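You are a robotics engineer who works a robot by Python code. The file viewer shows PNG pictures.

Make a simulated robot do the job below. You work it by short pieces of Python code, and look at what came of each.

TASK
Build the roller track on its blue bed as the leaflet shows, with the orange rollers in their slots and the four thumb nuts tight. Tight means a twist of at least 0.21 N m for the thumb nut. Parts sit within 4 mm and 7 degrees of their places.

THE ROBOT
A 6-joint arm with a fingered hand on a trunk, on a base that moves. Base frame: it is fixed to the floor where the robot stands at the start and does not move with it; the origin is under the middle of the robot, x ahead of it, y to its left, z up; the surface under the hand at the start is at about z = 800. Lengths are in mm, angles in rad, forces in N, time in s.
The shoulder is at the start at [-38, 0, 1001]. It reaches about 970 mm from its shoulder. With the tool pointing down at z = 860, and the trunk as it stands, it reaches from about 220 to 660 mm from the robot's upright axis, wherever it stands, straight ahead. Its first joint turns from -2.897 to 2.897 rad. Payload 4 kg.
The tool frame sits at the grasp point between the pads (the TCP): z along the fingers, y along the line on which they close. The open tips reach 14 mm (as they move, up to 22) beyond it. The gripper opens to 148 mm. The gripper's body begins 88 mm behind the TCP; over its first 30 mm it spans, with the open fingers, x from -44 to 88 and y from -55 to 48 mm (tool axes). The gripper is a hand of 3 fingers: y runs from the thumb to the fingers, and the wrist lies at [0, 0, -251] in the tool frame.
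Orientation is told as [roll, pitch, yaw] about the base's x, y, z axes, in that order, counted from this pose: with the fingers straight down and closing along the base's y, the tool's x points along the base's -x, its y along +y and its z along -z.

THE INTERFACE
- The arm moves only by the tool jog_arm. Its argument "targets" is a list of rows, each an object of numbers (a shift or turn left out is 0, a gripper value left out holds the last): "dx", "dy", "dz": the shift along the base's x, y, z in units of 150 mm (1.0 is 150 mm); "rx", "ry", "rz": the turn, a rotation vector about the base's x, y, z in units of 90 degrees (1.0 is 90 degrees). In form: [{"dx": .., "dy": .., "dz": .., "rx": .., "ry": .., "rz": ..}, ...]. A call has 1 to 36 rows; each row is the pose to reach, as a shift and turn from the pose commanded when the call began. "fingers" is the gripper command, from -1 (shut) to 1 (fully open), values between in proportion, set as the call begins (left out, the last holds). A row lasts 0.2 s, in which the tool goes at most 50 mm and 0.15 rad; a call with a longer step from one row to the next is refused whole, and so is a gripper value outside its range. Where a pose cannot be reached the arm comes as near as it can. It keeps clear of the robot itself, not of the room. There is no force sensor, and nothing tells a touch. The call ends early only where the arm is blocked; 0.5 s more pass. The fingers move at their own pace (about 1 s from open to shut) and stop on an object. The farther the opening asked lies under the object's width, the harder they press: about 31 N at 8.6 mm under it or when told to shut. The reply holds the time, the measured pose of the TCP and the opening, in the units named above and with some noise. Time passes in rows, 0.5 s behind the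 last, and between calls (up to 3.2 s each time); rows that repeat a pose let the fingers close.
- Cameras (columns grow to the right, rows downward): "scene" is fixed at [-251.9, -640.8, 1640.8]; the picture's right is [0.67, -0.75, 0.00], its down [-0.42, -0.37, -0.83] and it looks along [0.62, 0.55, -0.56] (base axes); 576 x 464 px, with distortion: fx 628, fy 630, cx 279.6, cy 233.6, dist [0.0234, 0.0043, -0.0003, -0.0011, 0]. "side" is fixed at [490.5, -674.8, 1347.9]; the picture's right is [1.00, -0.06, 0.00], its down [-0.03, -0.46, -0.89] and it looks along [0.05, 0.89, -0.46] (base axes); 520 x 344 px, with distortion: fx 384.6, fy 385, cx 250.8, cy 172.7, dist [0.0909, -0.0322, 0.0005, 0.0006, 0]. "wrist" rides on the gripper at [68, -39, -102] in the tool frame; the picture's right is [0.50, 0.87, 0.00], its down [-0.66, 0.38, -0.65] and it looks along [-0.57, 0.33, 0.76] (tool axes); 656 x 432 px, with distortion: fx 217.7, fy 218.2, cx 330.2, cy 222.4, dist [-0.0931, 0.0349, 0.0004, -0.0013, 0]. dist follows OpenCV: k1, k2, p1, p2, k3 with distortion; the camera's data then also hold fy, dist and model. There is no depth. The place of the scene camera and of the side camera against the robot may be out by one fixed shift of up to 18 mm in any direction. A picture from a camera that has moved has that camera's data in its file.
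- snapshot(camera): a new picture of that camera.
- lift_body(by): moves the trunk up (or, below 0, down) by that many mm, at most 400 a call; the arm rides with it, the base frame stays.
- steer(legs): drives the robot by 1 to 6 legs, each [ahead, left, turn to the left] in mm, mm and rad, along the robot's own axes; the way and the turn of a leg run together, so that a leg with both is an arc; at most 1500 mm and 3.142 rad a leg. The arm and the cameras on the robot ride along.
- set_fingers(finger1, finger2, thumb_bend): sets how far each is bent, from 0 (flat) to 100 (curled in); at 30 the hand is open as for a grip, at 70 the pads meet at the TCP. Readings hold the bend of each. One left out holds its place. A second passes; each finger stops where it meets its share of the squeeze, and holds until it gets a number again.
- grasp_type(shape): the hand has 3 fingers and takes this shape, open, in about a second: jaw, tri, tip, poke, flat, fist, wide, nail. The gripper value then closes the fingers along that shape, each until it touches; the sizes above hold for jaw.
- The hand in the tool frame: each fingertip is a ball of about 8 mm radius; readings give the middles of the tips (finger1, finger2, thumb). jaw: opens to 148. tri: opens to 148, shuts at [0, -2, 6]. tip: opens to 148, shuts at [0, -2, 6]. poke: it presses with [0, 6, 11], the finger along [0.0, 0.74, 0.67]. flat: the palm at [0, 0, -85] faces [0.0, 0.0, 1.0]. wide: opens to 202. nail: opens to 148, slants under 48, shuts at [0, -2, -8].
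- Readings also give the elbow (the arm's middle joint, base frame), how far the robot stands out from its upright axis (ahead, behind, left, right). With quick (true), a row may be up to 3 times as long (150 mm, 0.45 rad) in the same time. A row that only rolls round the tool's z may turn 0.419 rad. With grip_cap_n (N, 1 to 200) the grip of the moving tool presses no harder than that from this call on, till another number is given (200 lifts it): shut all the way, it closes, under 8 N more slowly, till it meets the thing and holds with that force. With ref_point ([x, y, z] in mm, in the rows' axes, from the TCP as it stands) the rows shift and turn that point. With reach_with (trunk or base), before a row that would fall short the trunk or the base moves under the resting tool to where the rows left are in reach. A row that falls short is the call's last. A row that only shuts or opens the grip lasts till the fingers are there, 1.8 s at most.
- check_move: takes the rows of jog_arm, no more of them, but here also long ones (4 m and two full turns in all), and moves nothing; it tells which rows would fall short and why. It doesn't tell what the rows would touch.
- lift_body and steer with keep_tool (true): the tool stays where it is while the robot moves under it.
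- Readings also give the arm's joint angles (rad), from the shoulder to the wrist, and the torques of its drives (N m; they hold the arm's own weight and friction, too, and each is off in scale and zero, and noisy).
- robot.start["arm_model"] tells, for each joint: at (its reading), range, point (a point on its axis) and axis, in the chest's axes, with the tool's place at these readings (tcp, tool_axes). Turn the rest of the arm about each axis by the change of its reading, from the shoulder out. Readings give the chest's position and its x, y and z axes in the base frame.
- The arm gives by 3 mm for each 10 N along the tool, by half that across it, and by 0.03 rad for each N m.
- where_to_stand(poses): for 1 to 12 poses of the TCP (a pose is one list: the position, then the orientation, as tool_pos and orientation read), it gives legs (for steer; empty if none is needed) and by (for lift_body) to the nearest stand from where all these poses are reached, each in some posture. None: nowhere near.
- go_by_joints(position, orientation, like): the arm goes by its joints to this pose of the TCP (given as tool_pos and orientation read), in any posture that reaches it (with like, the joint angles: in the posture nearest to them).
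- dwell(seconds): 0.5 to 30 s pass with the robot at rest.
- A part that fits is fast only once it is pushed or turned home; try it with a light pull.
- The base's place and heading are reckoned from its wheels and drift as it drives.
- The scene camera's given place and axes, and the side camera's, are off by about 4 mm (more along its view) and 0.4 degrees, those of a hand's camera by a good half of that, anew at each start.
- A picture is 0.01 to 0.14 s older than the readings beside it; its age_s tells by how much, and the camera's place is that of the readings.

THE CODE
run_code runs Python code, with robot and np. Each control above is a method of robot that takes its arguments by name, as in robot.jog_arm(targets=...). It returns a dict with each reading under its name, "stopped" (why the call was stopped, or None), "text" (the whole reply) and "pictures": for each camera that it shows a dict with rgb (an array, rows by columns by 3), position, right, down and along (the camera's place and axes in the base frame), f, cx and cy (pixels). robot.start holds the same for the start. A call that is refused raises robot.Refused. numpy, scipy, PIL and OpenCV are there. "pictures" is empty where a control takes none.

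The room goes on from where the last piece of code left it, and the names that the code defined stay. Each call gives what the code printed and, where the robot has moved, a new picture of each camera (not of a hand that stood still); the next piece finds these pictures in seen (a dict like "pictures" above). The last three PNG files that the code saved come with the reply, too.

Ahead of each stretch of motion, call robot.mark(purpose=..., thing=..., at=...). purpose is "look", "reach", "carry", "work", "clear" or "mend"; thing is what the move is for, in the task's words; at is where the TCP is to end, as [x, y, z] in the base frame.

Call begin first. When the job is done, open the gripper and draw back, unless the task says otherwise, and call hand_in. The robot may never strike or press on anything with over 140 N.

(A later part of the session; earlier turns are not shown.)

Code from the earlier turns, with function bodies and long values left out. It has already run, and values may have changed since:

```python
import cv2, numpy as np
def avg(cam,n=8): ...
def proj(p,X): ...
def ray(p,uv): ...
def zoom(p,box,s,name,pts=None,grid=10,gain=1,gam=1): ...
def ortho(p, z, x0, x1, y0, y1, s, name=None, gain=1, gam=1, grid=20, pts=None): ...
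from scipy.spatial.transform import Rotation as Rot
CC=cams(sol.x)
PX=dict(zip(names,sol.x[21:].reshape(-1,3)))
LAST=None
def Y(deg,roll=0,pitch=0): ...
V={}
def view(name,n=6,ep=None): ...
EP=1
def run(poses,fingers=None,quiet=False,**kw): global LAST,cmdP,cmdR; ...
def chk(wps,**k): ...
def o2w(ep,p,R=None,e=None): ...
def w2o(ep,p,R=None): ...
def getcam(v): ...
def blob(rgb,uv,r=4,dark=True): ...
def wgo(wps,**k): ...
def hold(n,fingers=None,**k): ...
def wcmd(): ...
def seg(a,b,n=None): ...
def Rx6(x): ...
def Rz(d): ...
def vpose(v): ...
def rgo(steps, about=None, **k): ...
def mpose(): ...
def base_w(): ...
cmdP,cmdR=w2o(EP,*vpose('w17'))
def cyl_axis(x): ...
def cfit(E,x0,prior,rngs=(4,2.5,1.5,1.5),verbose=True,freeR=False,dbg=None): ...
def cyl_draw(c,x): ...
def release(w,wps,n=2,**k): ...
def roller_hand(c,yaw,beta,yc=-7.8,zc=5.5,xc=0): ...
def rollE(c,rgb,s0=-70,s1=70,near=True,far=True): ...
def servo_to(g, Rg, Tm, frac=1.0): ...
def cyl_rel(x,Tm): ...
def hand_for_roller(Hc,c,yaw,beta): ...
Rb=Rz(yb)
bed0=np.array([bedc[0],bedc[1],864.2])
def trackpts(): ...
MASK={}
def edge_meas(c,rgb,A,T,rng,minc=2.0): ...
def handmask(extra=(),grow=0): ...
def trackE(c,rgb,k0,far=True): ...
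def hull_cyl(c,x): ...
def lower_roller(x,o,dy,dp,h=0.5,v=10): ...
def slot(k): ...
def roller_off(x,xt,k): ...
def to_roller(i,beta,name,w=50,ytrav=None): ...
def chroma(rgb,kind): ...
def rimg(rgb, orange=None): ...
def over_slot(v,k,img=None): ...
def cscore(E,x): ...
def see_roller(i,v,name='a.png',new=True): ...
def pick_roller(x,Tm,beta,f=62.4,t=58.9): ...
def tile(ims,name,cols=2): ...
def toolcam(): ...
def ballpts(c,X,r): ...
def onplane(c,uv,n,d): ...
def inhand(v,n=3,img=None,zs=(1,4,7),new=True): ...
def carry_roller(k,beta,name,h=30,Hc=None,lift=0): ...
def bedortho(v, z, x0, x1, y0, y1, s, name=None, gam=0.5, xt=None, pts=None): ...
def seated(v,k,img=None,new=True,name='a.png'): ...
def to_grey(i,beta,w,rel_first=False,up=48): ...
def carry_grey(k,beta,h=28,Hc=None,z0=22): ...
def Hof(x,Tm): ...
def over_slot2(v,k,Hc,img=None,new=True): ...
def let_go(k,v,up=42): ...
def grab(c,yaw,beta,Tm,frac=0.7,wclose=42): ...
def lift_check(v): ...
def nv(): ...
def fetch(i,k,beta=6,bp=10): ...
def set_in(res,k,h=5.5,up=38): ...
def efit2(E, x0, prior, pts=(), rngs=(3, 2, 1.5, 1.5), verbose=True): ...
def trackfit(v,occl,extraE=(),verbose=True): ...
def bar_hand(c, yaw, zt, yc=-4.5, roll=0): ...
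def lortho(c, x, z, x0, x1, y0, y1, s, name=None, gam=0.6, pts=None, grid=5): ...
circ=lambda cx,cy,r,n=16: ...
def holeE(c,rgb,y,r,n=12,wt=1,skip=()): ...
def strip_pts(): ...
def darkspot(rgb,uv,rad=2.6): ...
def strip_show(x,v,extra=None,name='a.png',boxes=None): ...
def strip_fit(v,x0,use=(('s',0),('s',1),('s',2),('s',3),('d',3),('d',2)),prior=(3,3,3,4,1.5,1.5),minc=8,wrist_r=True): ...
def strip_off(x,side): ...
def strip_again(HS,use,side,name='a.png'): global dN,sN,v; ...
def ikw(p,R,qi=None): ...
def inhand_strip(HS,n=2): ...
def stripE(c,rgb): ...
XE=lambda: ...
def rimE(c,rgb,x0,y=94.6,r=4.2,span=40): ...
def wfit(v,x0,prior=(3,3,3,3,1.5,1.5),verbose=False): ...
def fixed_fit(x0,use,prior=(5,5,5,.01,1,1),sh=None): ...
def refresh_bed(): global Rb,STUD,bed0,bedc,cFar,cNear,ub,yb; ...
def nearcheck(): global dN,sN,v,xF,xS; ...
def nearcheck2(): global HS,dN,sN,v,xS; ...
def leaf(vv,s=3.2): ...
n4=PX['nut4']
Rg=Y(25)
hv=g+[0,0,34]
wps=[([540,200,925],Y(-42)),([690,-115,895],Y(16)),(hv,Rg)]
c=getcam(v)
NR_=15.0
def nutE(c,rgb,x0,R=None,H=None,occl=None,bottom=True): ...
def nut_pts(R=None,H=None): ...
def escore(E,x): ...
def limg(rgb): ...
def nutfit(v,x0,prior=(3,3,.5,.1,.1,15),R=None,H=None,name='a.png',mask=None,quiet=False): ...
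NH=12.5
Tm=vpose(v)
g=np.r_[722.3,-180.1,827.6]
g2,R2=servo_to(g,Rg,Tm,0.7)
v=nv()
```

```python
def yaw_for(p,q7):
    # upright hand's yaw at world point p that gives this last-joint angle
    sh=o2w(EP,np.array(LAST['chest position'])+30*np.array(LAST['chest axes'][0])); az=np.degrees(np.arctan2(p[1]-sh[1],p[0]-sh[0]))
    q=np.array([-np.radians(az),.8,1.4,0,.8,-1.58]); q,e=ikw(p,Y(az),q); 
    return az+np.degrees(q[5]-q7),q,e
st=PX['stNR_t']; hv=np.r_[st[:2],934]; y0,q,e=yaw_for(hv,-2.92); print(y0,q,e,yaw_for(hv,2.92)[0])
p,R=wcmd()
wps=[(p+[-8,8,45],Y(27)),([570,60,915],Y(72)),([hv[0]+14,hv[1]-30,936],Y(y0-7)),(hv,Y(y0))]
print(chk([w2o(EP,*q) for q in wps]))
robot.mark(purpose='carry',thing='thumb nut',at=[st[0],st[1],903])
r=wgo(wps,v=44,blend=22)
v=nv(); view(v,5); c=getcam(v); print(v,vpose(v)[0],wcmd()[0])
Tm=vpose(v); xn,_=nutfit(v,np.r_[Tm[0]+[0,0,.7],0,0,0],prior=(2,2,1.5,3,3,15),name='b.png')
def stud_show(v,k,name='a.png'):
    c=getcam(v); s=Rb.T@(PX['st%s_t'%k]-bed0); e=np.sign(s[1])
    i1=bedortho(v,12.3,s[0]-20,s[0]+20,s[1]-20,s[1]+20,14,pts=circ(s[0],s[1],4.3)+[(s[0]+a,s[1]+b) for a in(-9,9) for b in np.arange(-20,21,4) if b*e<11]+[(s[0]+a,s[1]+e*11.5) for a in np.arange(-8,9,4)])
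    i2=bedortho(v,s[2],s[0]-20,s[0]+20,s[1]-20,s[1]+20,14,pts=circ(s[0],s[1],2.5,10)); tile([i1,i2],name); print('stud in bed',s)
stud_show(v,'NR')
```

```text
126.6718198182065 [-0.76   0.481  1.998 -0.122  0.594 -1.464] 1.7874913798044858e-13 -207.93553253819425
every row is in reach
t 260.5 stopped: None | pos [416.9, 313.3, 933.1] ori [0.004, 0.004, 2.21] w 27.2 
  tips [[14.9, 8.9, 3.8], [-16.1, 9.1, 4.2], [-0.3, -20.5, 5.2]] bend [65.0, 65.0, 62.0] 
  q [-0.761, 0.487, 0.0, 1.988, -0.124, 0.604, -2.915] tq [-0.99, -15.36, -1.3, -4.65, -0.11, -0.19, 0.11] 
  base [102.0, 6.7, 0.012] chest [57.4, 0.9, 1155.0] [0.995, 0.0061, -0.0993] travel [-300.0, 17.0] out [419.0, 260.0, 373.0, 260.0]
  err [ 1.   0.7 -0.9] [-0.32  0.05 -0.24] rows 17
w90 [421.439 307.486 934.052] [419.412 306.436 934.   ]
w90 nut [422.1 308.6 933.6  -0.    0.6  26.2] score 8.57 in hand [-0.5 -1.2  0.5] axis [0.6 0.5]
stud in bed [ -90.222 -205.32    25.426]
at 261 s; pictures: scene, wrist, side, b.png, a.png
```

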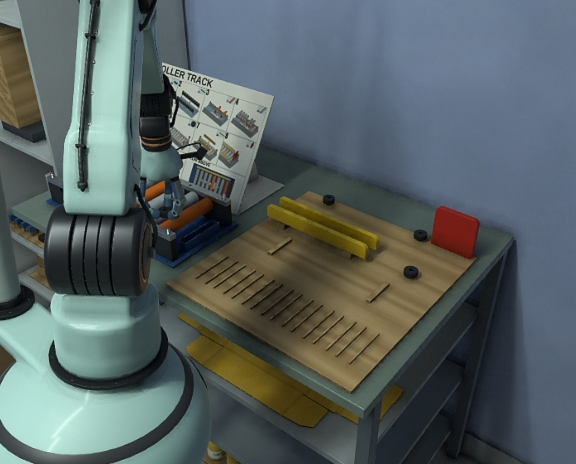

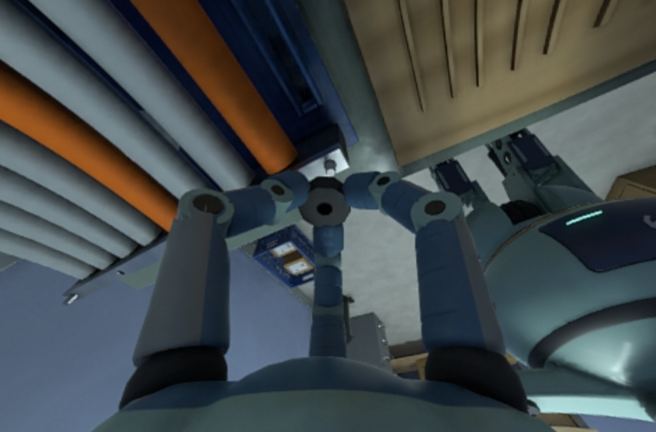

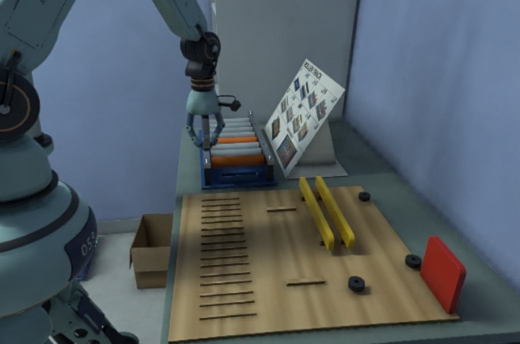

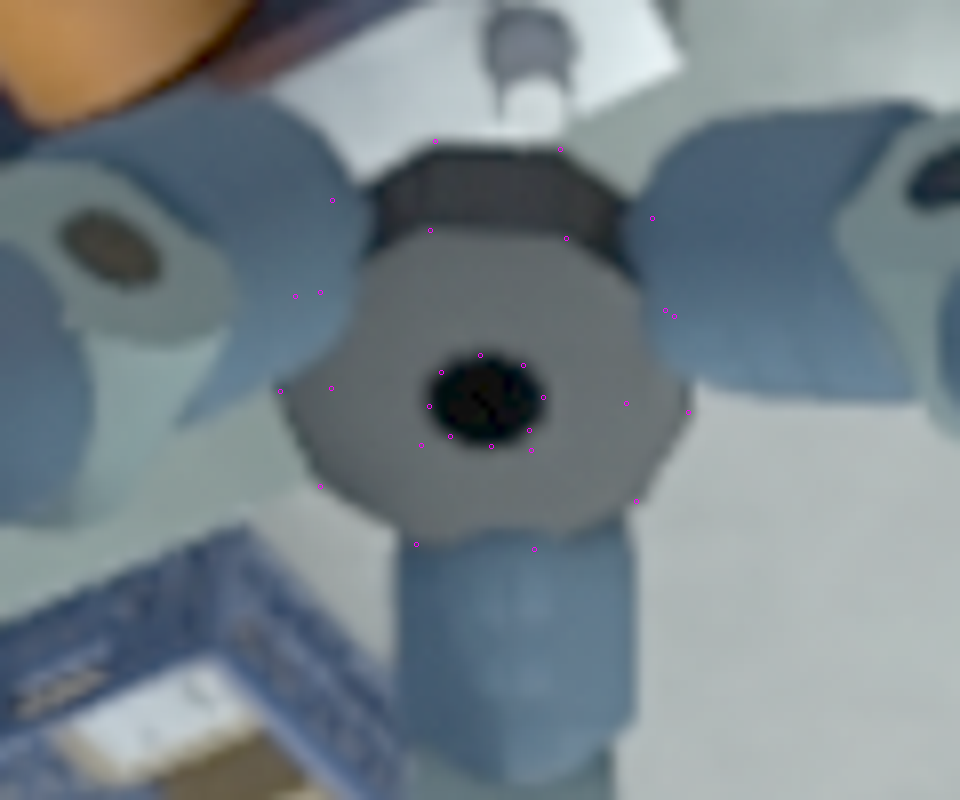

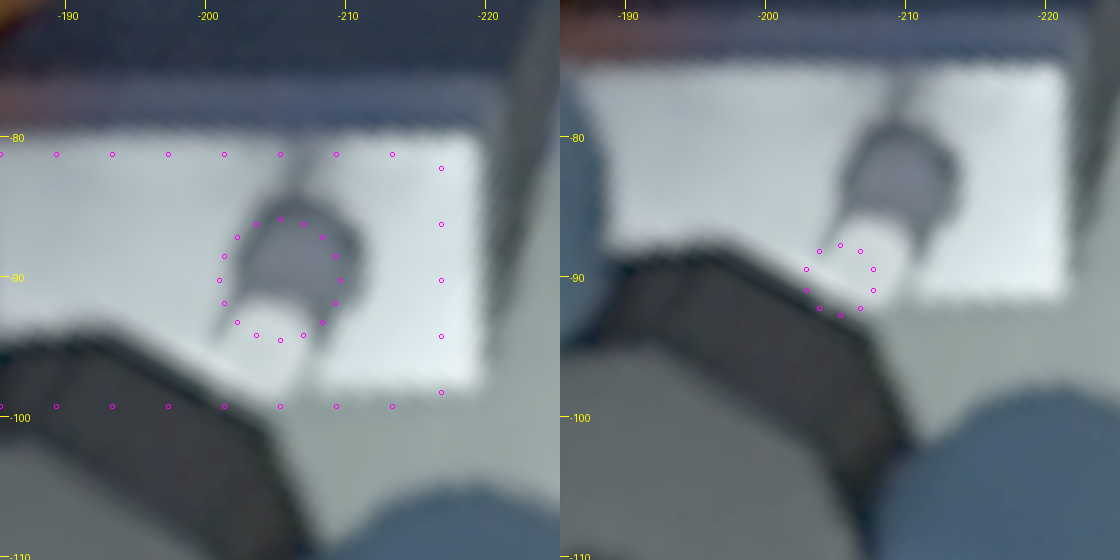

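```python
def tq(n=6):
    # still readings, averaged
    T=[];P=[]
    for i in range(n):
        r=robot.snapshot(camera='side'); T.append(r['joint torques']); P.append(r['tool_pos'])
    return np.round(np.mean(T,0),2),np.round(o2w(EP,np.mean(P,0)),1),r
try:
    print(tq(4)[:2])
except Exception as e: print('ERR',e, robot.snapshot(camera='side').keys())
HN=np.array([-0.1,-1.2,0.]); Tm=vpose(v); nw=Tm[0]+Tm[1]@HN; sw=bed0+Rb@[-88.9,-207.1,0]; d=np.r_[(sw-nw)[:2],0]; print(d)
r=rgo([(d+[0,0,-12],[0,0,0]),(d+[0,0,-23],[0,0,0])],v=10,blend=3)
v=nv(); view(v,4); Tm=vpose(v); print('nut-stud',(Tm[0]+Tm[1]@HN-sw)[:2],Tm[0][2])
dN=avg('side',6); sN=avg('scene',6)
def look_stud(k,name='a.png',zs=(0,)):
    st=PX['st%s_t'%k]; ims=[]
    P=np.array([st+[0,0,z] for z in(-13,0,10,20)])
    for cn,im in(('s',sN),('d',dN)):
        u=np.round(proj(CC[cn],st)).astype(int); ims.append(zoom(im,(u[0]-20,u[1]-22,u[0]+20,u[1]+18),16,'t.png',gam=.6,pts=proj(CC[cn],P),grid=0))
    tile(ims,name)
look_stud('NR')
```

```text
ERR 'joint torques' dict_keys(['stopped', 'text', 'taken', 'pictures'])
[-1.478 -3.52   0.   ]
t 261.8 stopped: None | pos [414.2, 309.6, 912.3] ori [0.006, -0.001, 2.211] w 27.2 
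  tips [[14.9, 8.9, 3.8], [-16.1, 9.1, 4.2], [-0.3, -20.5, 5.2]] bend [65.0, 65.0, 62.0] 
  q [-0.752, 0.527, 0.0, 2.005, -0.131, 0.546, -2.911] tq [-1.61, -15.26, -1.24, -4.42, -0.21, -0.19, 0.15] 
  base [102.0, 6.8, 0.012] chest [57.3, 0.8, 1155.0] [0.9951, 0.0061, -0.0992] travel [-300.0, 17.0] out [417.0, 260.0, 368.0, 260.0]
  err [-0.2  0.5  1.3] [-0.16  0.31 -0.19] rows 4
nut-stud [-0.766  0.182] 912.1029183302209
at 262 s; pictures: scene, wrist, side, t.png, a.png
```

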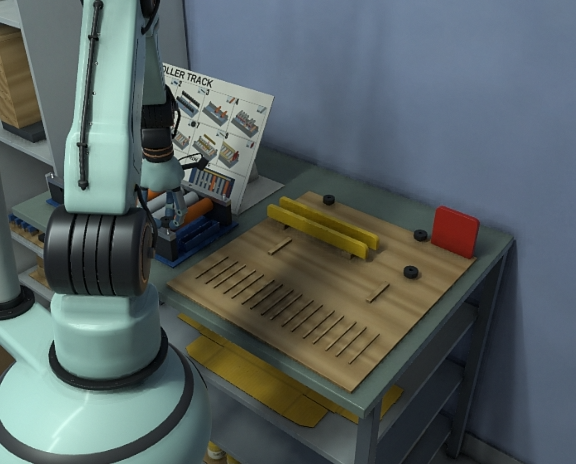

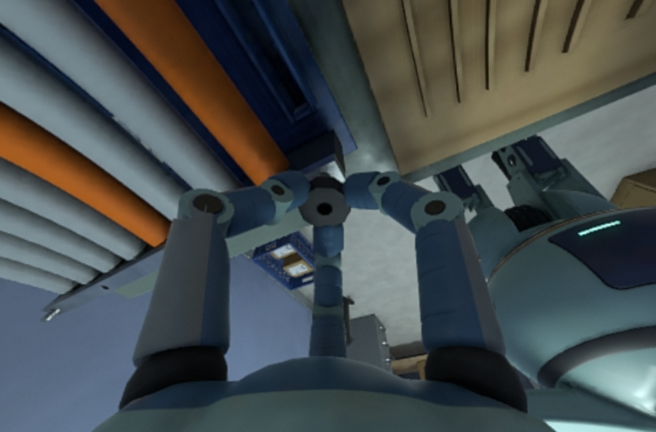

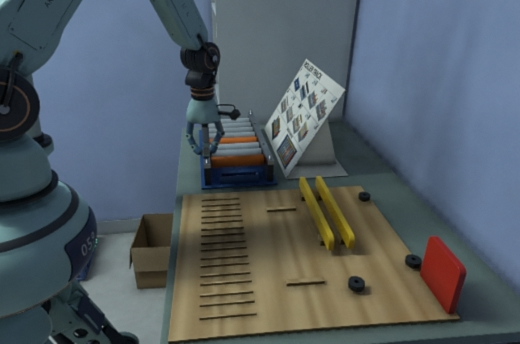

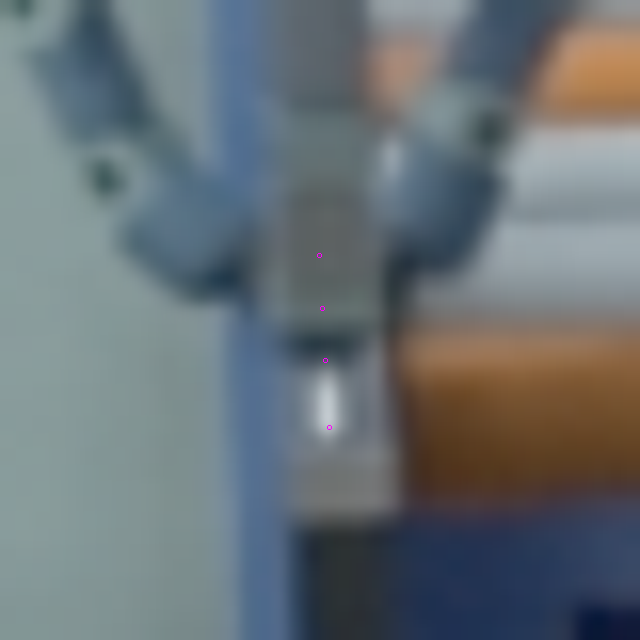

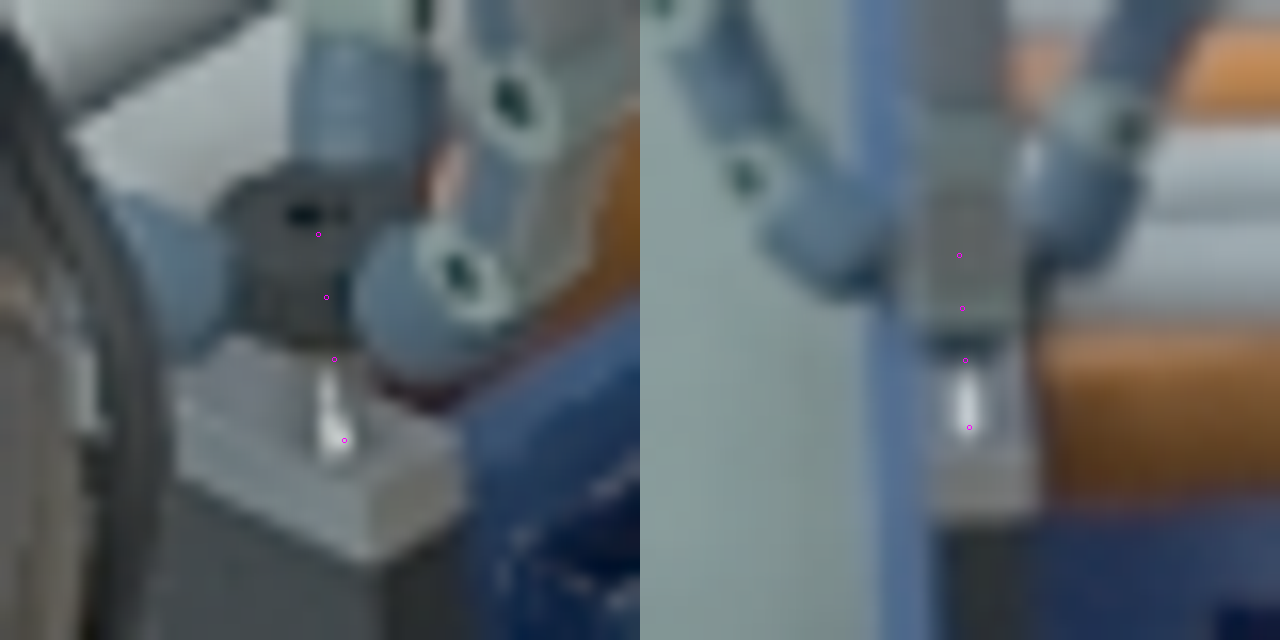

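```python
r=rgo([([0.5,0,-11],[0,0,0])],v=4)
v=nv(); view(v,3); Tm=vpose(v); print('nut-stud',(Tm[0]+Tm[1]@HN-sw)[:2],Tm[0][2],wcmd()[0])
xn,_=nutfit(v,np.r_[Tm[0]+Tm[1]@HN,0,0,0],prior=(1,1,1.5,3,3,15),name='b.png')
dN=avg('side',4); sN=avg('scene',4); look_stud('NR')
```

```text
t 263.2 stopped: None | pos [415.0, 309.5, 900.1] ori [0.006, -0.001, 2.211] w 27.1 
  tips [[15.5, 9.3, 4.8], [-16.1, 9.1, 4.2], [-0.3, -20.5, 5.2]] bend [65.0, 65.0, 62.0] 
  q [-0.75, 0.553, 0.0, 2.005, -0.138, 0.518, -2.906] tq [-1.43, -16.32, -1.27, -4.58, -0.21, -0.22, 0.13] 
  base [102.0, 6.7, 0.012] chest [57.3, 0.9, 1155.0] [0.995, 0.0061, -0.0993] travel [-300.0, 17.0] out [417.0, 260.0, 368.0, 260.0]
  err [0.1 0.4 0.1] [-0.16  0.31 -0.19] rows 5
nut-stud [-0.739  0.305] 900.6601066486909 [418.434 302.917 900.   ]
w92 nut [420.5 304.9 900.9   0.8   0.6  28.5] score 7.38 in hand [ 0.2 -1.4 -0.2] axis [ 0.6 -0.5]
at 263 s; pictures: scene, wrist, side, b.png, t.png, a.png
```

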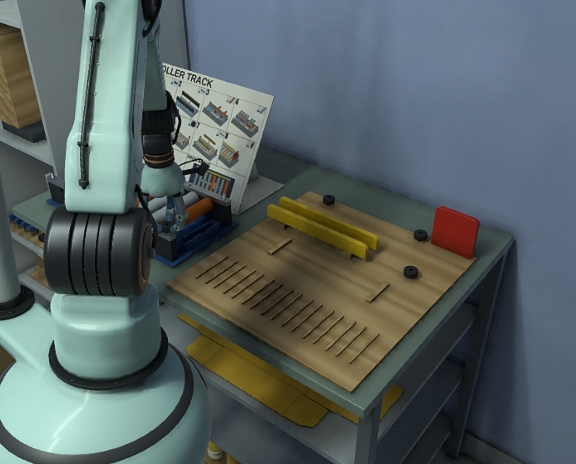

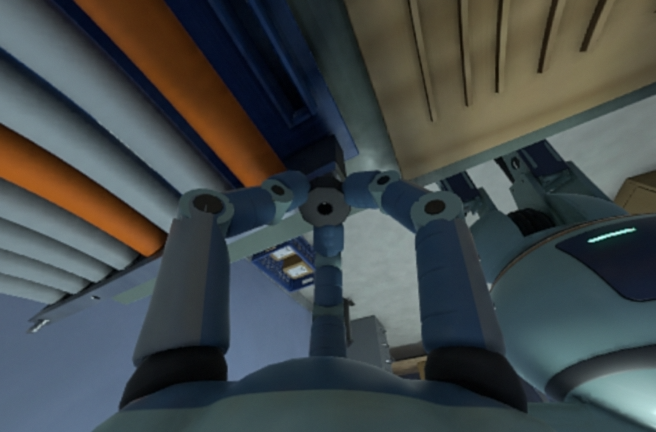

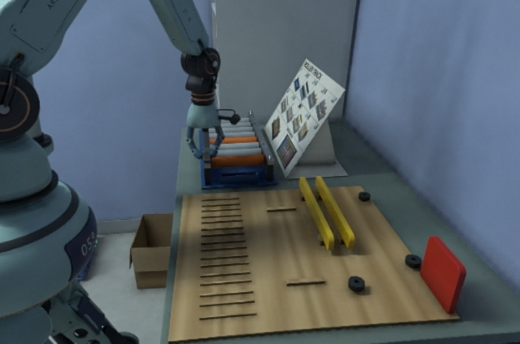

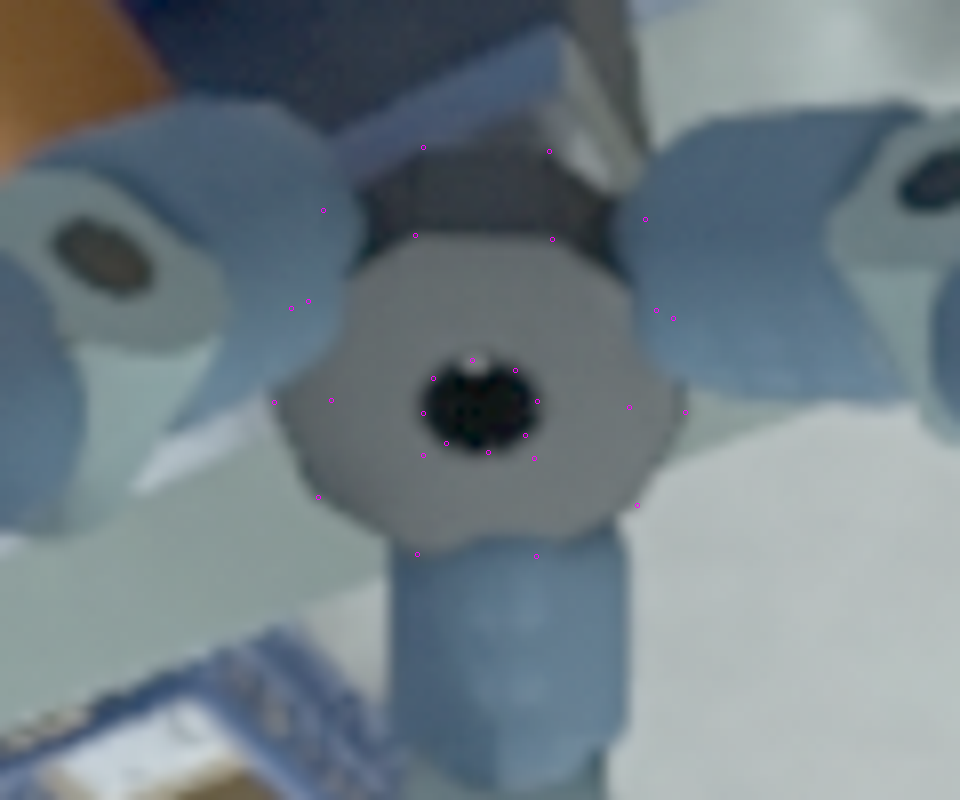

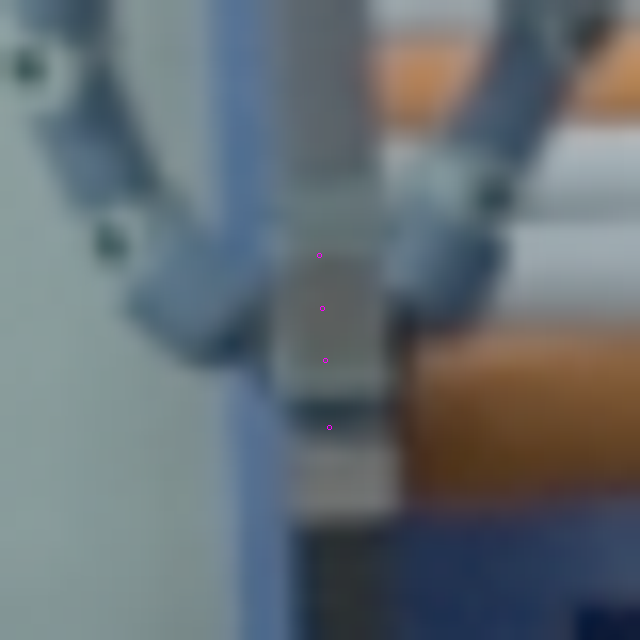

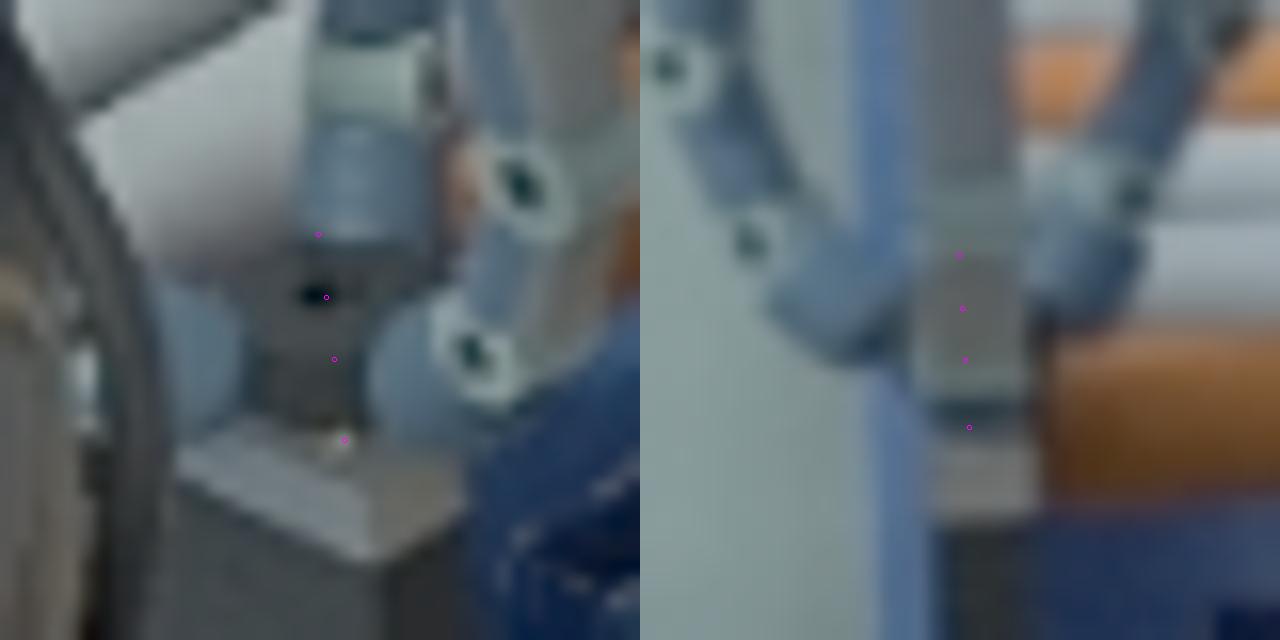

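```python
r=rgo([([0,0,-4.5],[0,0,0])],v=3)
v=nv(); view(v,3); Tm=vpose(v); print('nut-stud',(Tm[0]+Tm[1]@HN-sw)[:2],Tm[0][2],wcmd()[0])
xn,_=nutfit(v,np.r_[Tm[0]+Tm[1]@HN,0,0,0],prior=(1,1,1.5,3,3,15),name='b.png')
```

```text
t 264.2 stopped: None | pos [416.3, 308.9, 898.7] ori [0.001, -0.001, 2.211] w 28.0 
  tips [[15.5, 9.3, 4.8], [-16.1, 9.1, 4.2], [-0.3, -20.5, 5.2]] bend [65.0, 65.0, 62.0] 
  q [-0.75, 0.557, 0.0, 2.005, -0.138, 0.513, -2.906] tq [0.73, -12.67, -1.27, -4.26, -0.64, -0.56, 0.13] 
  base [102.0, 6.7, 0.012] chest [56.8, 0.6, 1155.1] [0.9951, 0.0063, -0.0986] travel [-300.0, 17.0] out [417.0, 260.0, 368.0, 260.0]
  err [ 1.4 -0.2  3.2] [ 0.01  0.08 -0.19] rows 4
nut-stud [-1.331  0.417] 899.6161770834558 [418.434 302.917 895.5  ]
w93 nut [419.4 305.3 899.9   0.4   0.8  29. ] score 7.81 in hand [-0.2 -1.1 -0.3] axis [ 0.8 -0.2]
at 264 s; pictures: scene, wrist, side, b.png
```

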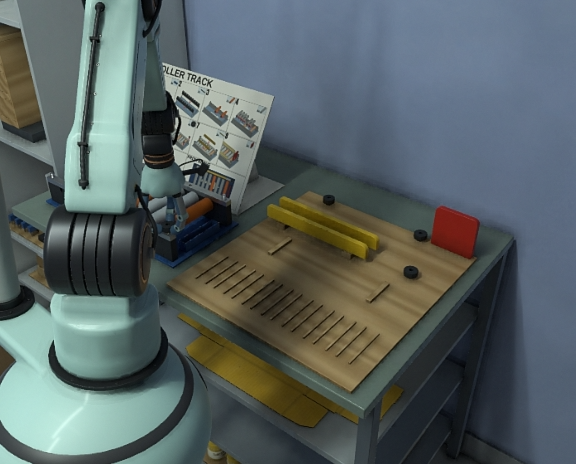

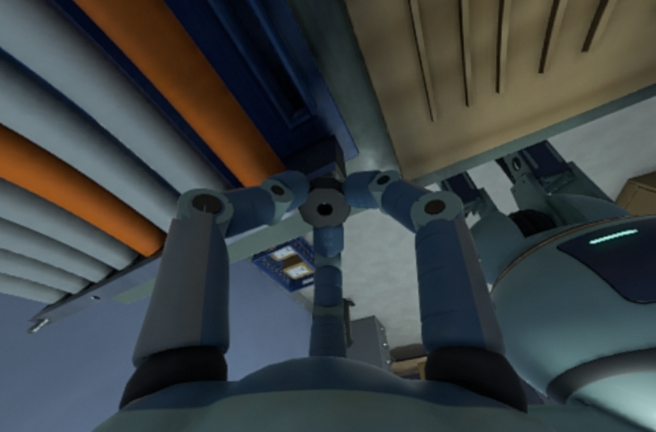

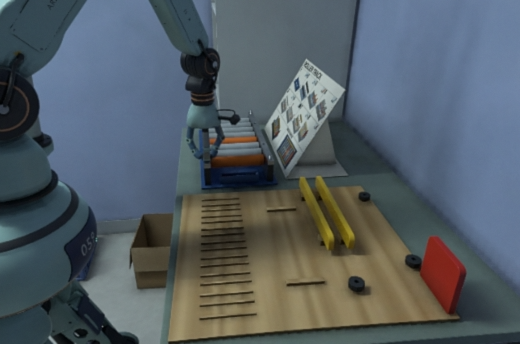

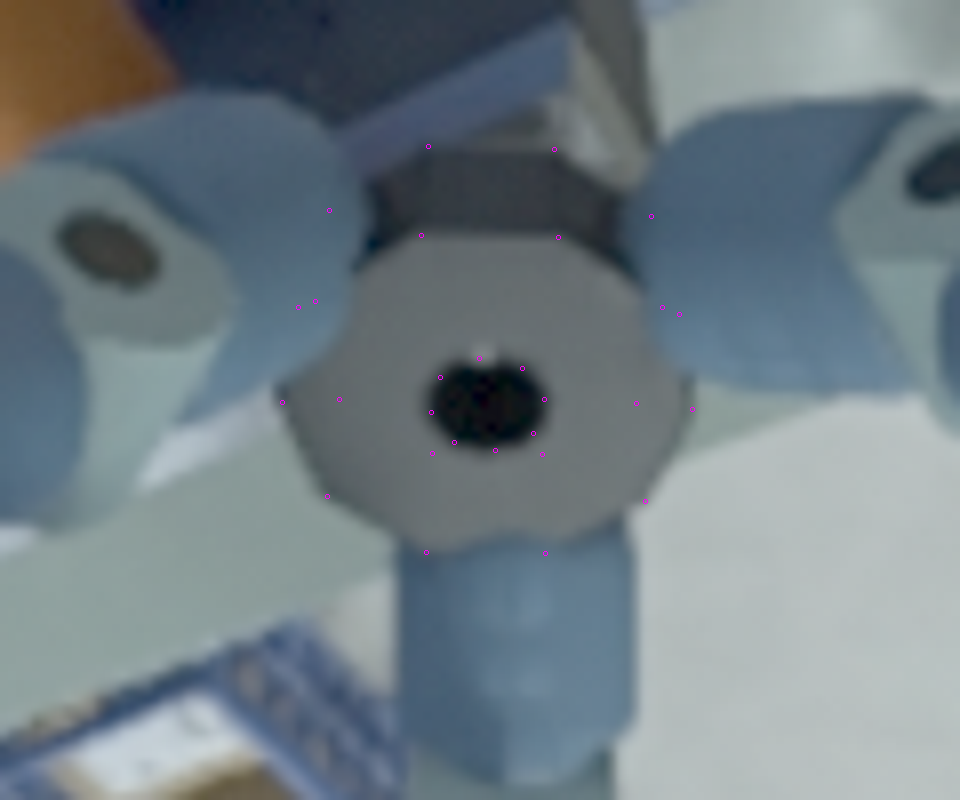

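```python
def turn(deg,dz=0,axis=None,step=22,quiet=False):
    # clockwise (seen from above) by deg about the nut's axis
    p,R=wcmd(); c=p+R@HN if axis is None else axis
    n=max(1,int(np.ceil(abs(deg)/step))); ps=[]
    for i in range(1,n+1):
        Q=Rz(-deg*i/n); ps.append(w2o(EP,c+Q@(p-c)+[0,0,dz*i/n],Q@R))
    try: r=run(ps,quiet=True)
    except robot.Refused as e:
        print('refused',str(e)[:200]); r=run(ps,quiet=True,quick=True)
    m=mpose()
    print('   q7 %.2f tq'%r['joint angles'][6],r['joint torques'],'z %.1f cmd %.1f'%(m[0][2],wcmd()[0][2]),'tips',r['fingertips'],'twist',np.round(twist(r),1))
    return r
def twist(r):
    t=np.array(r['fingertips']); a=np.degrees(np.arctan2(t[:,1]+1.2,t[:,0]))-[33,147,-90]; return a.mean()
robot.mark(purpose='work',thing='thumb nut',at=[sw[0],sw[1],895])
print(twist(r))
for i in range(4):
    r=turn(83,dz=0.4 if i==0 else -0.4)
    if abs(r['joint torques'][6]-0.13)>0.3: break
```

```text
0.2049311175538738
  err [0.5 1.2 4.2] [-0.13 -0.28 -0.15] rows 4
   q7 -1.45 tq [-0.22, -13.27, -1.21, -2.5, -0.57, 0.43, 0.2] z 898.2 cmd 895.9 tips [[15.5, 9.3, 4.8], [-14.5, 8.0, 5.1], [-0.3, -20.5, 5.2]] twist 0.3
  err [2.4 2.1 3.5] [-0.09  0.07  0.11] rows 4
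   q7 -0.01 tq [0.42, -13.58, -1.29, -2.22, -0.58, 0.43, 0.19] z 898.0 cmd 895.5 tips [[15.5, 9.3, 4.8], [-14.5, 8.0, 5.1], [-0.3, -20.5, 5.2]] twist 0.3
  err [2.2 0.9 2.3] [ 0.12 -0.14  0.09] rows 4
   q7 1.43 tq [-2.84, -13.59, -1.16, -2.62, 0.35, 0.08, 0.19] z 897.8 cmd 895.1 tips [[15.5, 9.3, 4.8], [-15.8, 9.5, 5.2], [0.4, -20.9, 5.0]] twist 0.4
  err [1.2 0.8 2.5] [-0.21  0.1  -0.23] rows 4
   q7 2.89 tq [-1.03, -13.94, -1.17, -3.59, -0.31, -0.28, 0.16] z 897.5 cmd 894.7 tips [[15.5, 9.3, 4.8], [-15.8, 9.5, 5.2], [0.4, -20.9, 5.0]] twist 0.4
at 269 s; pictures: scene, wrist, side
```

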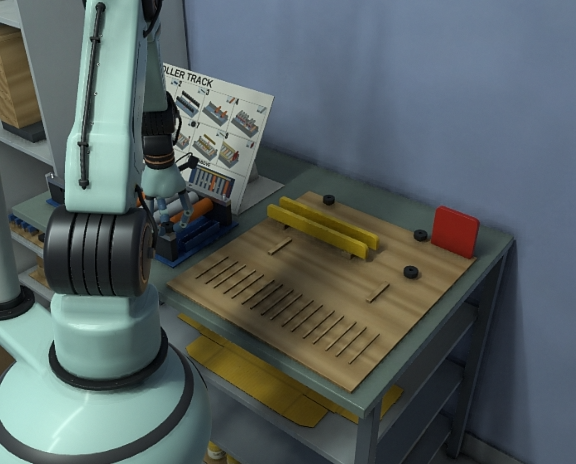

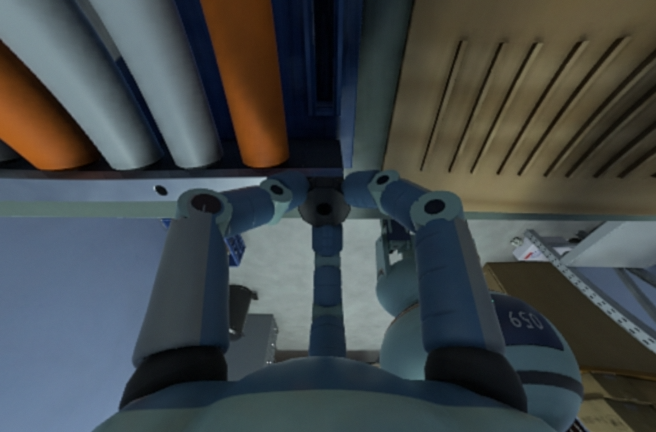

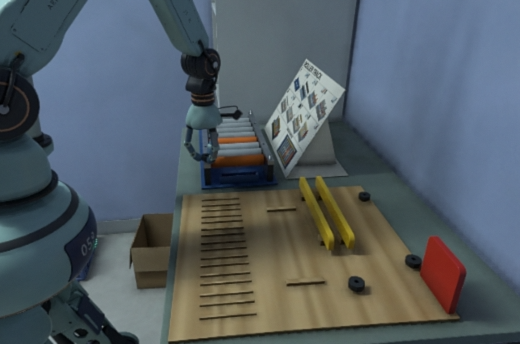

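```python
def rewind(deg,shift,w=40,step=22.5):
    p,R=wcmd(); c=p+R@HN; n=int(np.ceil(deg/step)); ps=[(cmdP.copy(),cmdR.copy())]
    for i in range(1,n+1):
        Q=Rz(deg*i/n); ps.append(w2o(EP,c+Q@(p-c)+np.array(shift)*min(1,i/4),Q@R))
    r=run(ps,w,quiet=True); print('   q7 %.2f'%r['joint angles'][6],r['joint torques'],'w',r['gripper_width']); return r
def turn(deg,dz=0,grip=False,step=22.5,pre=0):
    p,R=wcmd(); c=p+R@HN
    n=max(1,int(np.ceil(abs(deg)/step))); ps=[(cmdP.copy(),cmdR.copy())] if grip else []
    for i in range(1,n+1):
        Q=Rz(-deg*i/n); ps.append(w2o(EP,c+Q@(p-c)+[0,0,dz*i/n-pre*min(1,i/3)],Q@R))
    r=run(ps,-1 if grip else None,quiet=True)
    m=mpose()
    print('   q7 %.2f tq'%r['joint angles'][6],r['joint torques'],'z %.1f cmd %.1f'%(m[0][2],wcmd()[0][2]),'tips',r['fingertips'],'twist',np.round(twist(r),1))
    return r
r=rewind(333,[1.2,1.0,2.6])
v=nv(); view(v,3); Tm=vpose(v); print(Tm[0],wcmd()[0])
xn,_=nutfit(v,np.r_[Tm[0]+Tm[1]@HN,0,0,0],prior=(2,2,1.5,.5,.5,15),name='b.png')
for i,a in enumerate((150,90,90)):
    r=turn(a,dz=-2*a/360,grip=i==0,pre=1 if i==0 else 0)
    if abs(r['joint torques'][6]-0.13)>0.16: break
```

```text
err [-0.1 -0.1 -0. ] [-0.21 -0.02  0.3 ] rows 16
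   q7 -2.93 [-1.92, -16.1, -1.22, -4.21, -0.24, -0.2, 0.18] w 39.6
[420.458 303.241 898.019] [419.648 303.901 897.3  ]
w94 nut [421.  303.7 899.8   0.4   0.4  20.3] score 7.74 in hand [-0.  -0.7 -1.8] axis [ 0.5 -0.2]
  err [-1.8 -0.2  0.4] [ 0.17 -0.19 -0.44] rows 8
   q7 -0.30 tq [-1.55, -16.45, -1.33, -5.71, -0.11, -0.8, 0.17] z 896.2 cmd 895.5 tips [[17.0, 7.2, 5.0], [-15.2, 10.4, 5.7], [-0.3, -20.0, 5.8]] twist -4.0
  err [0.5 1.2 0. ] [-0.14 -0.19 -0.45] rows 4
   q7 1.27 tq [0.0, -15.73, -1.34, -4.52, -0.75, 0.07, 0.1] z 895.8 cmd 895.0 tips [[14.8, 8.5, 5.5], [-17.8, 8.2, 4.7], [-0.3, -20.0, 5.8]] twist 1.5
  err [1.6 0.6 0.2] [ 0.03  0.23 -0.13] rows 4
   q7 2.83 tq [-2.4, -15.71, -1.2, -3.15, 0.34, 0.26, 0.17] z 895.3 cmd 894.5 tips [[14.8, 8.5, 5.5], [-18.5, 8.5, 6.4], [-0.1, -19.9, 3.7]] twist 1.8
at 280 s; pictures: scene, wrist, side, b.png
```

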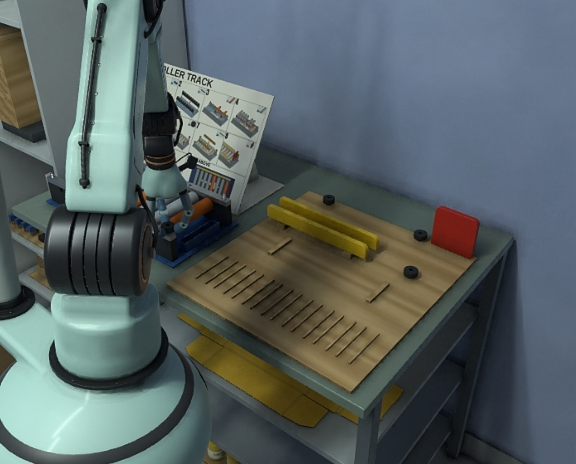

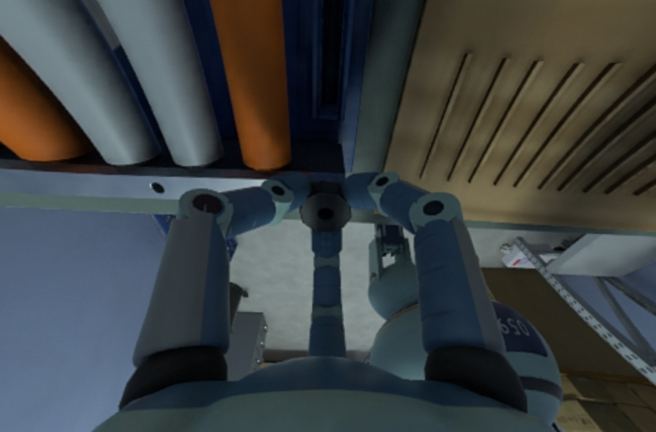

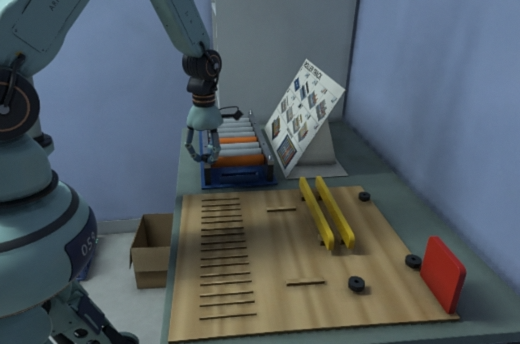

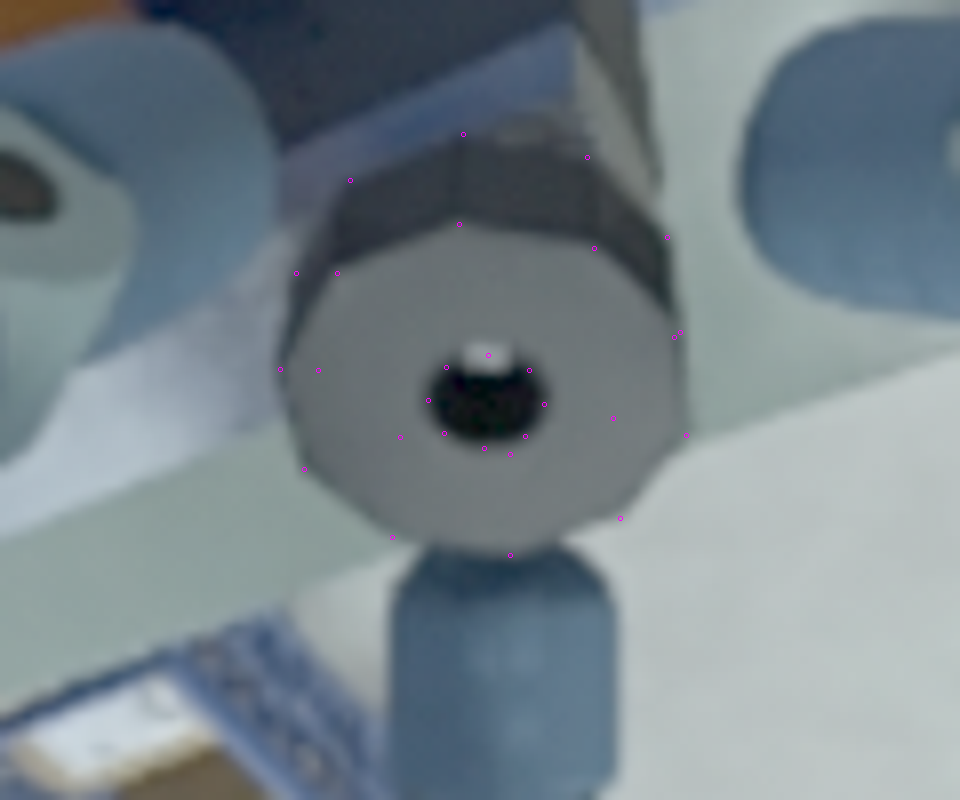

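```python
v=nv(); view(v,4); Tm=vpose(v); print(Tm[0],wcmd()[0])
xn,_=nutfit(v,np.r_[Tm[0]+Tm[1]@HN+[0,0,2],0,0,0],prior=(2,2,2,.5,.5,15),name='b.png')
dN=avg('side',6); sN=avg('scene',6); look_stud('NR')
for vv in ('w90','w91','w92','w93','w94',v):
    T=vpose(vv); c=getcam(vv); u=blob(V[vv]['rgb'],proj(c,T[0]+T[1]@HN),r=9); print(vv,np.round(T[0],1),np.round(u,2))
```

```text
[421.681 304.612 895.261] [420.173 303.566 894.467]
w95 nut [420.5 305.2 897.9   0.4   0.2  13.9] score 6.68 in hand [-1.3 -0.1 -2.6] axis [ 0.1 -0.1]
w90 [421.4 307.5 934.1] [324.16 208.54]
w91 [419.2 304.2 912.1] [324.12 208.51]
w92 [419.2 304.3 900.7] [324.56 208.54]
w93 [418.6 304.4 899.6] [324.38 209.16]
w94 [420.5 303.2 898. ] [325.36 210.93]
w95 [421.7 304.6 895.3] [325.33 213.43]
at 280 s; pictures: b.png, t.png, a.png
```

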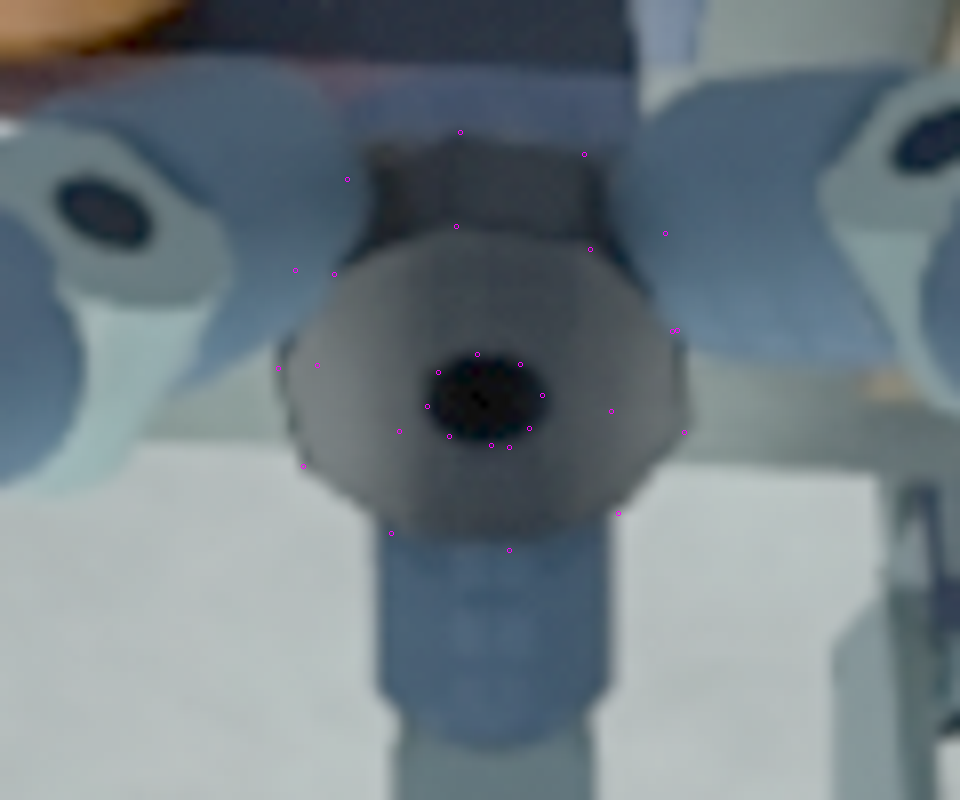

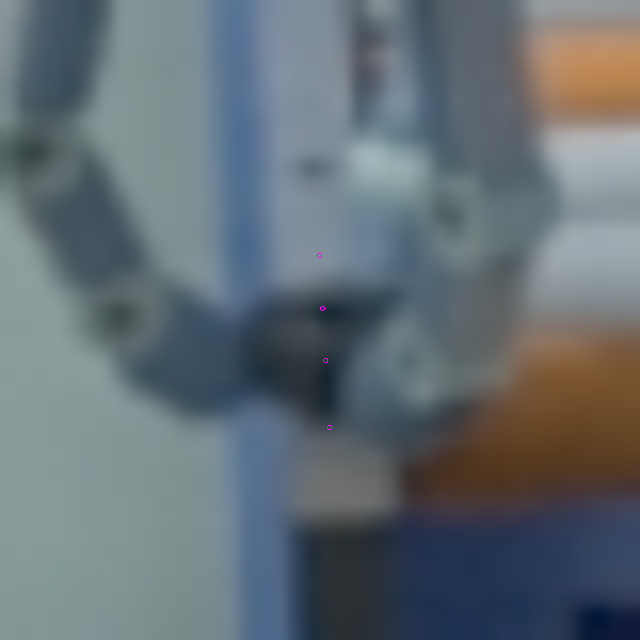

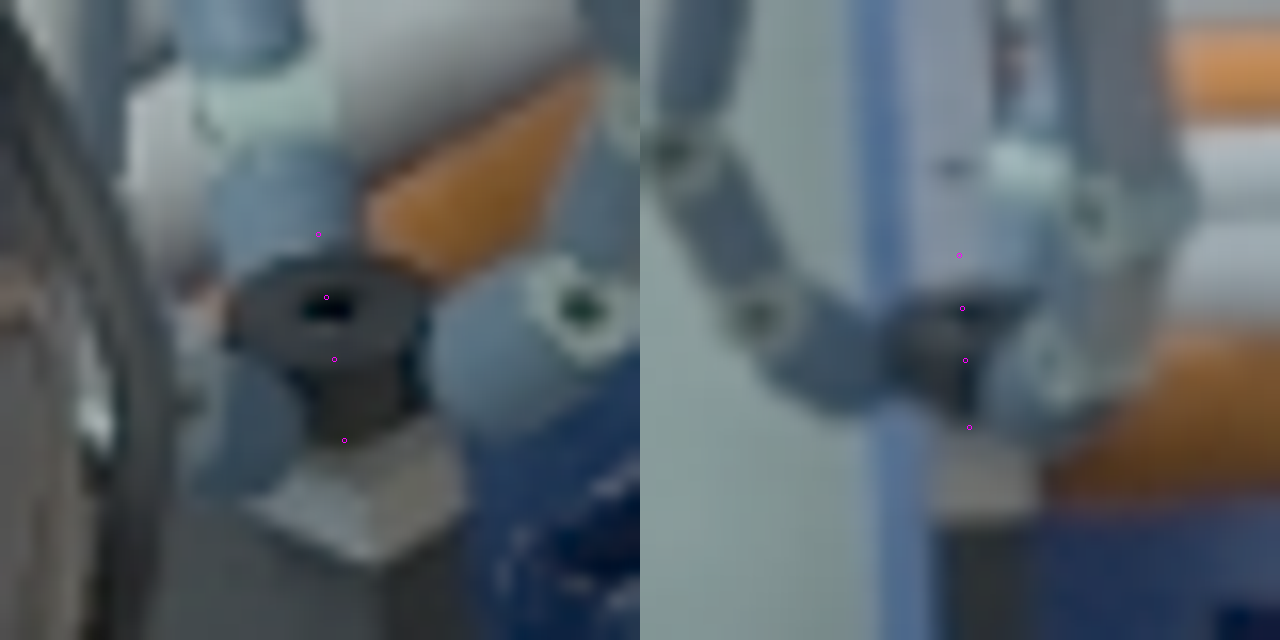

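```python
HN=np.array([-0.1,-1.0,0.])
r=rewind(333,[0.3,0.4,2.6])
r=turn(333,dz=-1.2,grip=True,pre=0.6)
def nut_h(k):
    global sN,v
    v=nv(); view(v,3); Tm=vpose(v); xn,_=nutfit(v,np.r_[Tm[0]+Tm[1]@HN+[0,0,1],0,0,0],prior=(2,2,2,.5,.5,15),name='b.png')
    sN=avg('scene',6); st=PX['st%s_t'%k]; u=blob(sN['rgb'],proj(CC['s'],np.r_[st[:2],xn[2]]),r=2.6)
    zs=np.arange(885,915,.1); U=proj(CC['s'],np.c_[np.tile(st[:2],(len(zs),1)),zs]); e=np.linalg.norm(U-u,axis=1); print('   scene: top z %.1f (miss %.1f px)'%(zs[e.argmin()],e.min())); return xn
xn=nut_h('NR')
```

```text
err [ 0.5 -0.   0.4] [0.05 0.2  0.23] rows 16
   q7 -2.99 [-1.17, -16.11, -1.23, -4.26, -0.06, -0.19, 0.2] w 39.8
  err [ 0.8 -0.5 -0.1] [-0.16  0.07 -0.3 ] rows 16
   q7 2.84 tq [-1.94, -17.71, -1.25, -5.57, -0.32, -0.58, 0.13] z 896.1 cmd 895.3 tips [[14.9, 10.2, 4.5], [-16.8, 10.2, 5.3], [-0.5, -19.8, 4.8]] twist 0.6
w96 nut [421.6 305.1 898.    0.3   0.3  36. ] score 6.31 in hand [-0.1 -0.6 -1.9] axis [0.4 0.1]
   scene: top z 897.4 (miss 0.1 px)
at 288 s; pictures: scene, wrist, side, b.png
```

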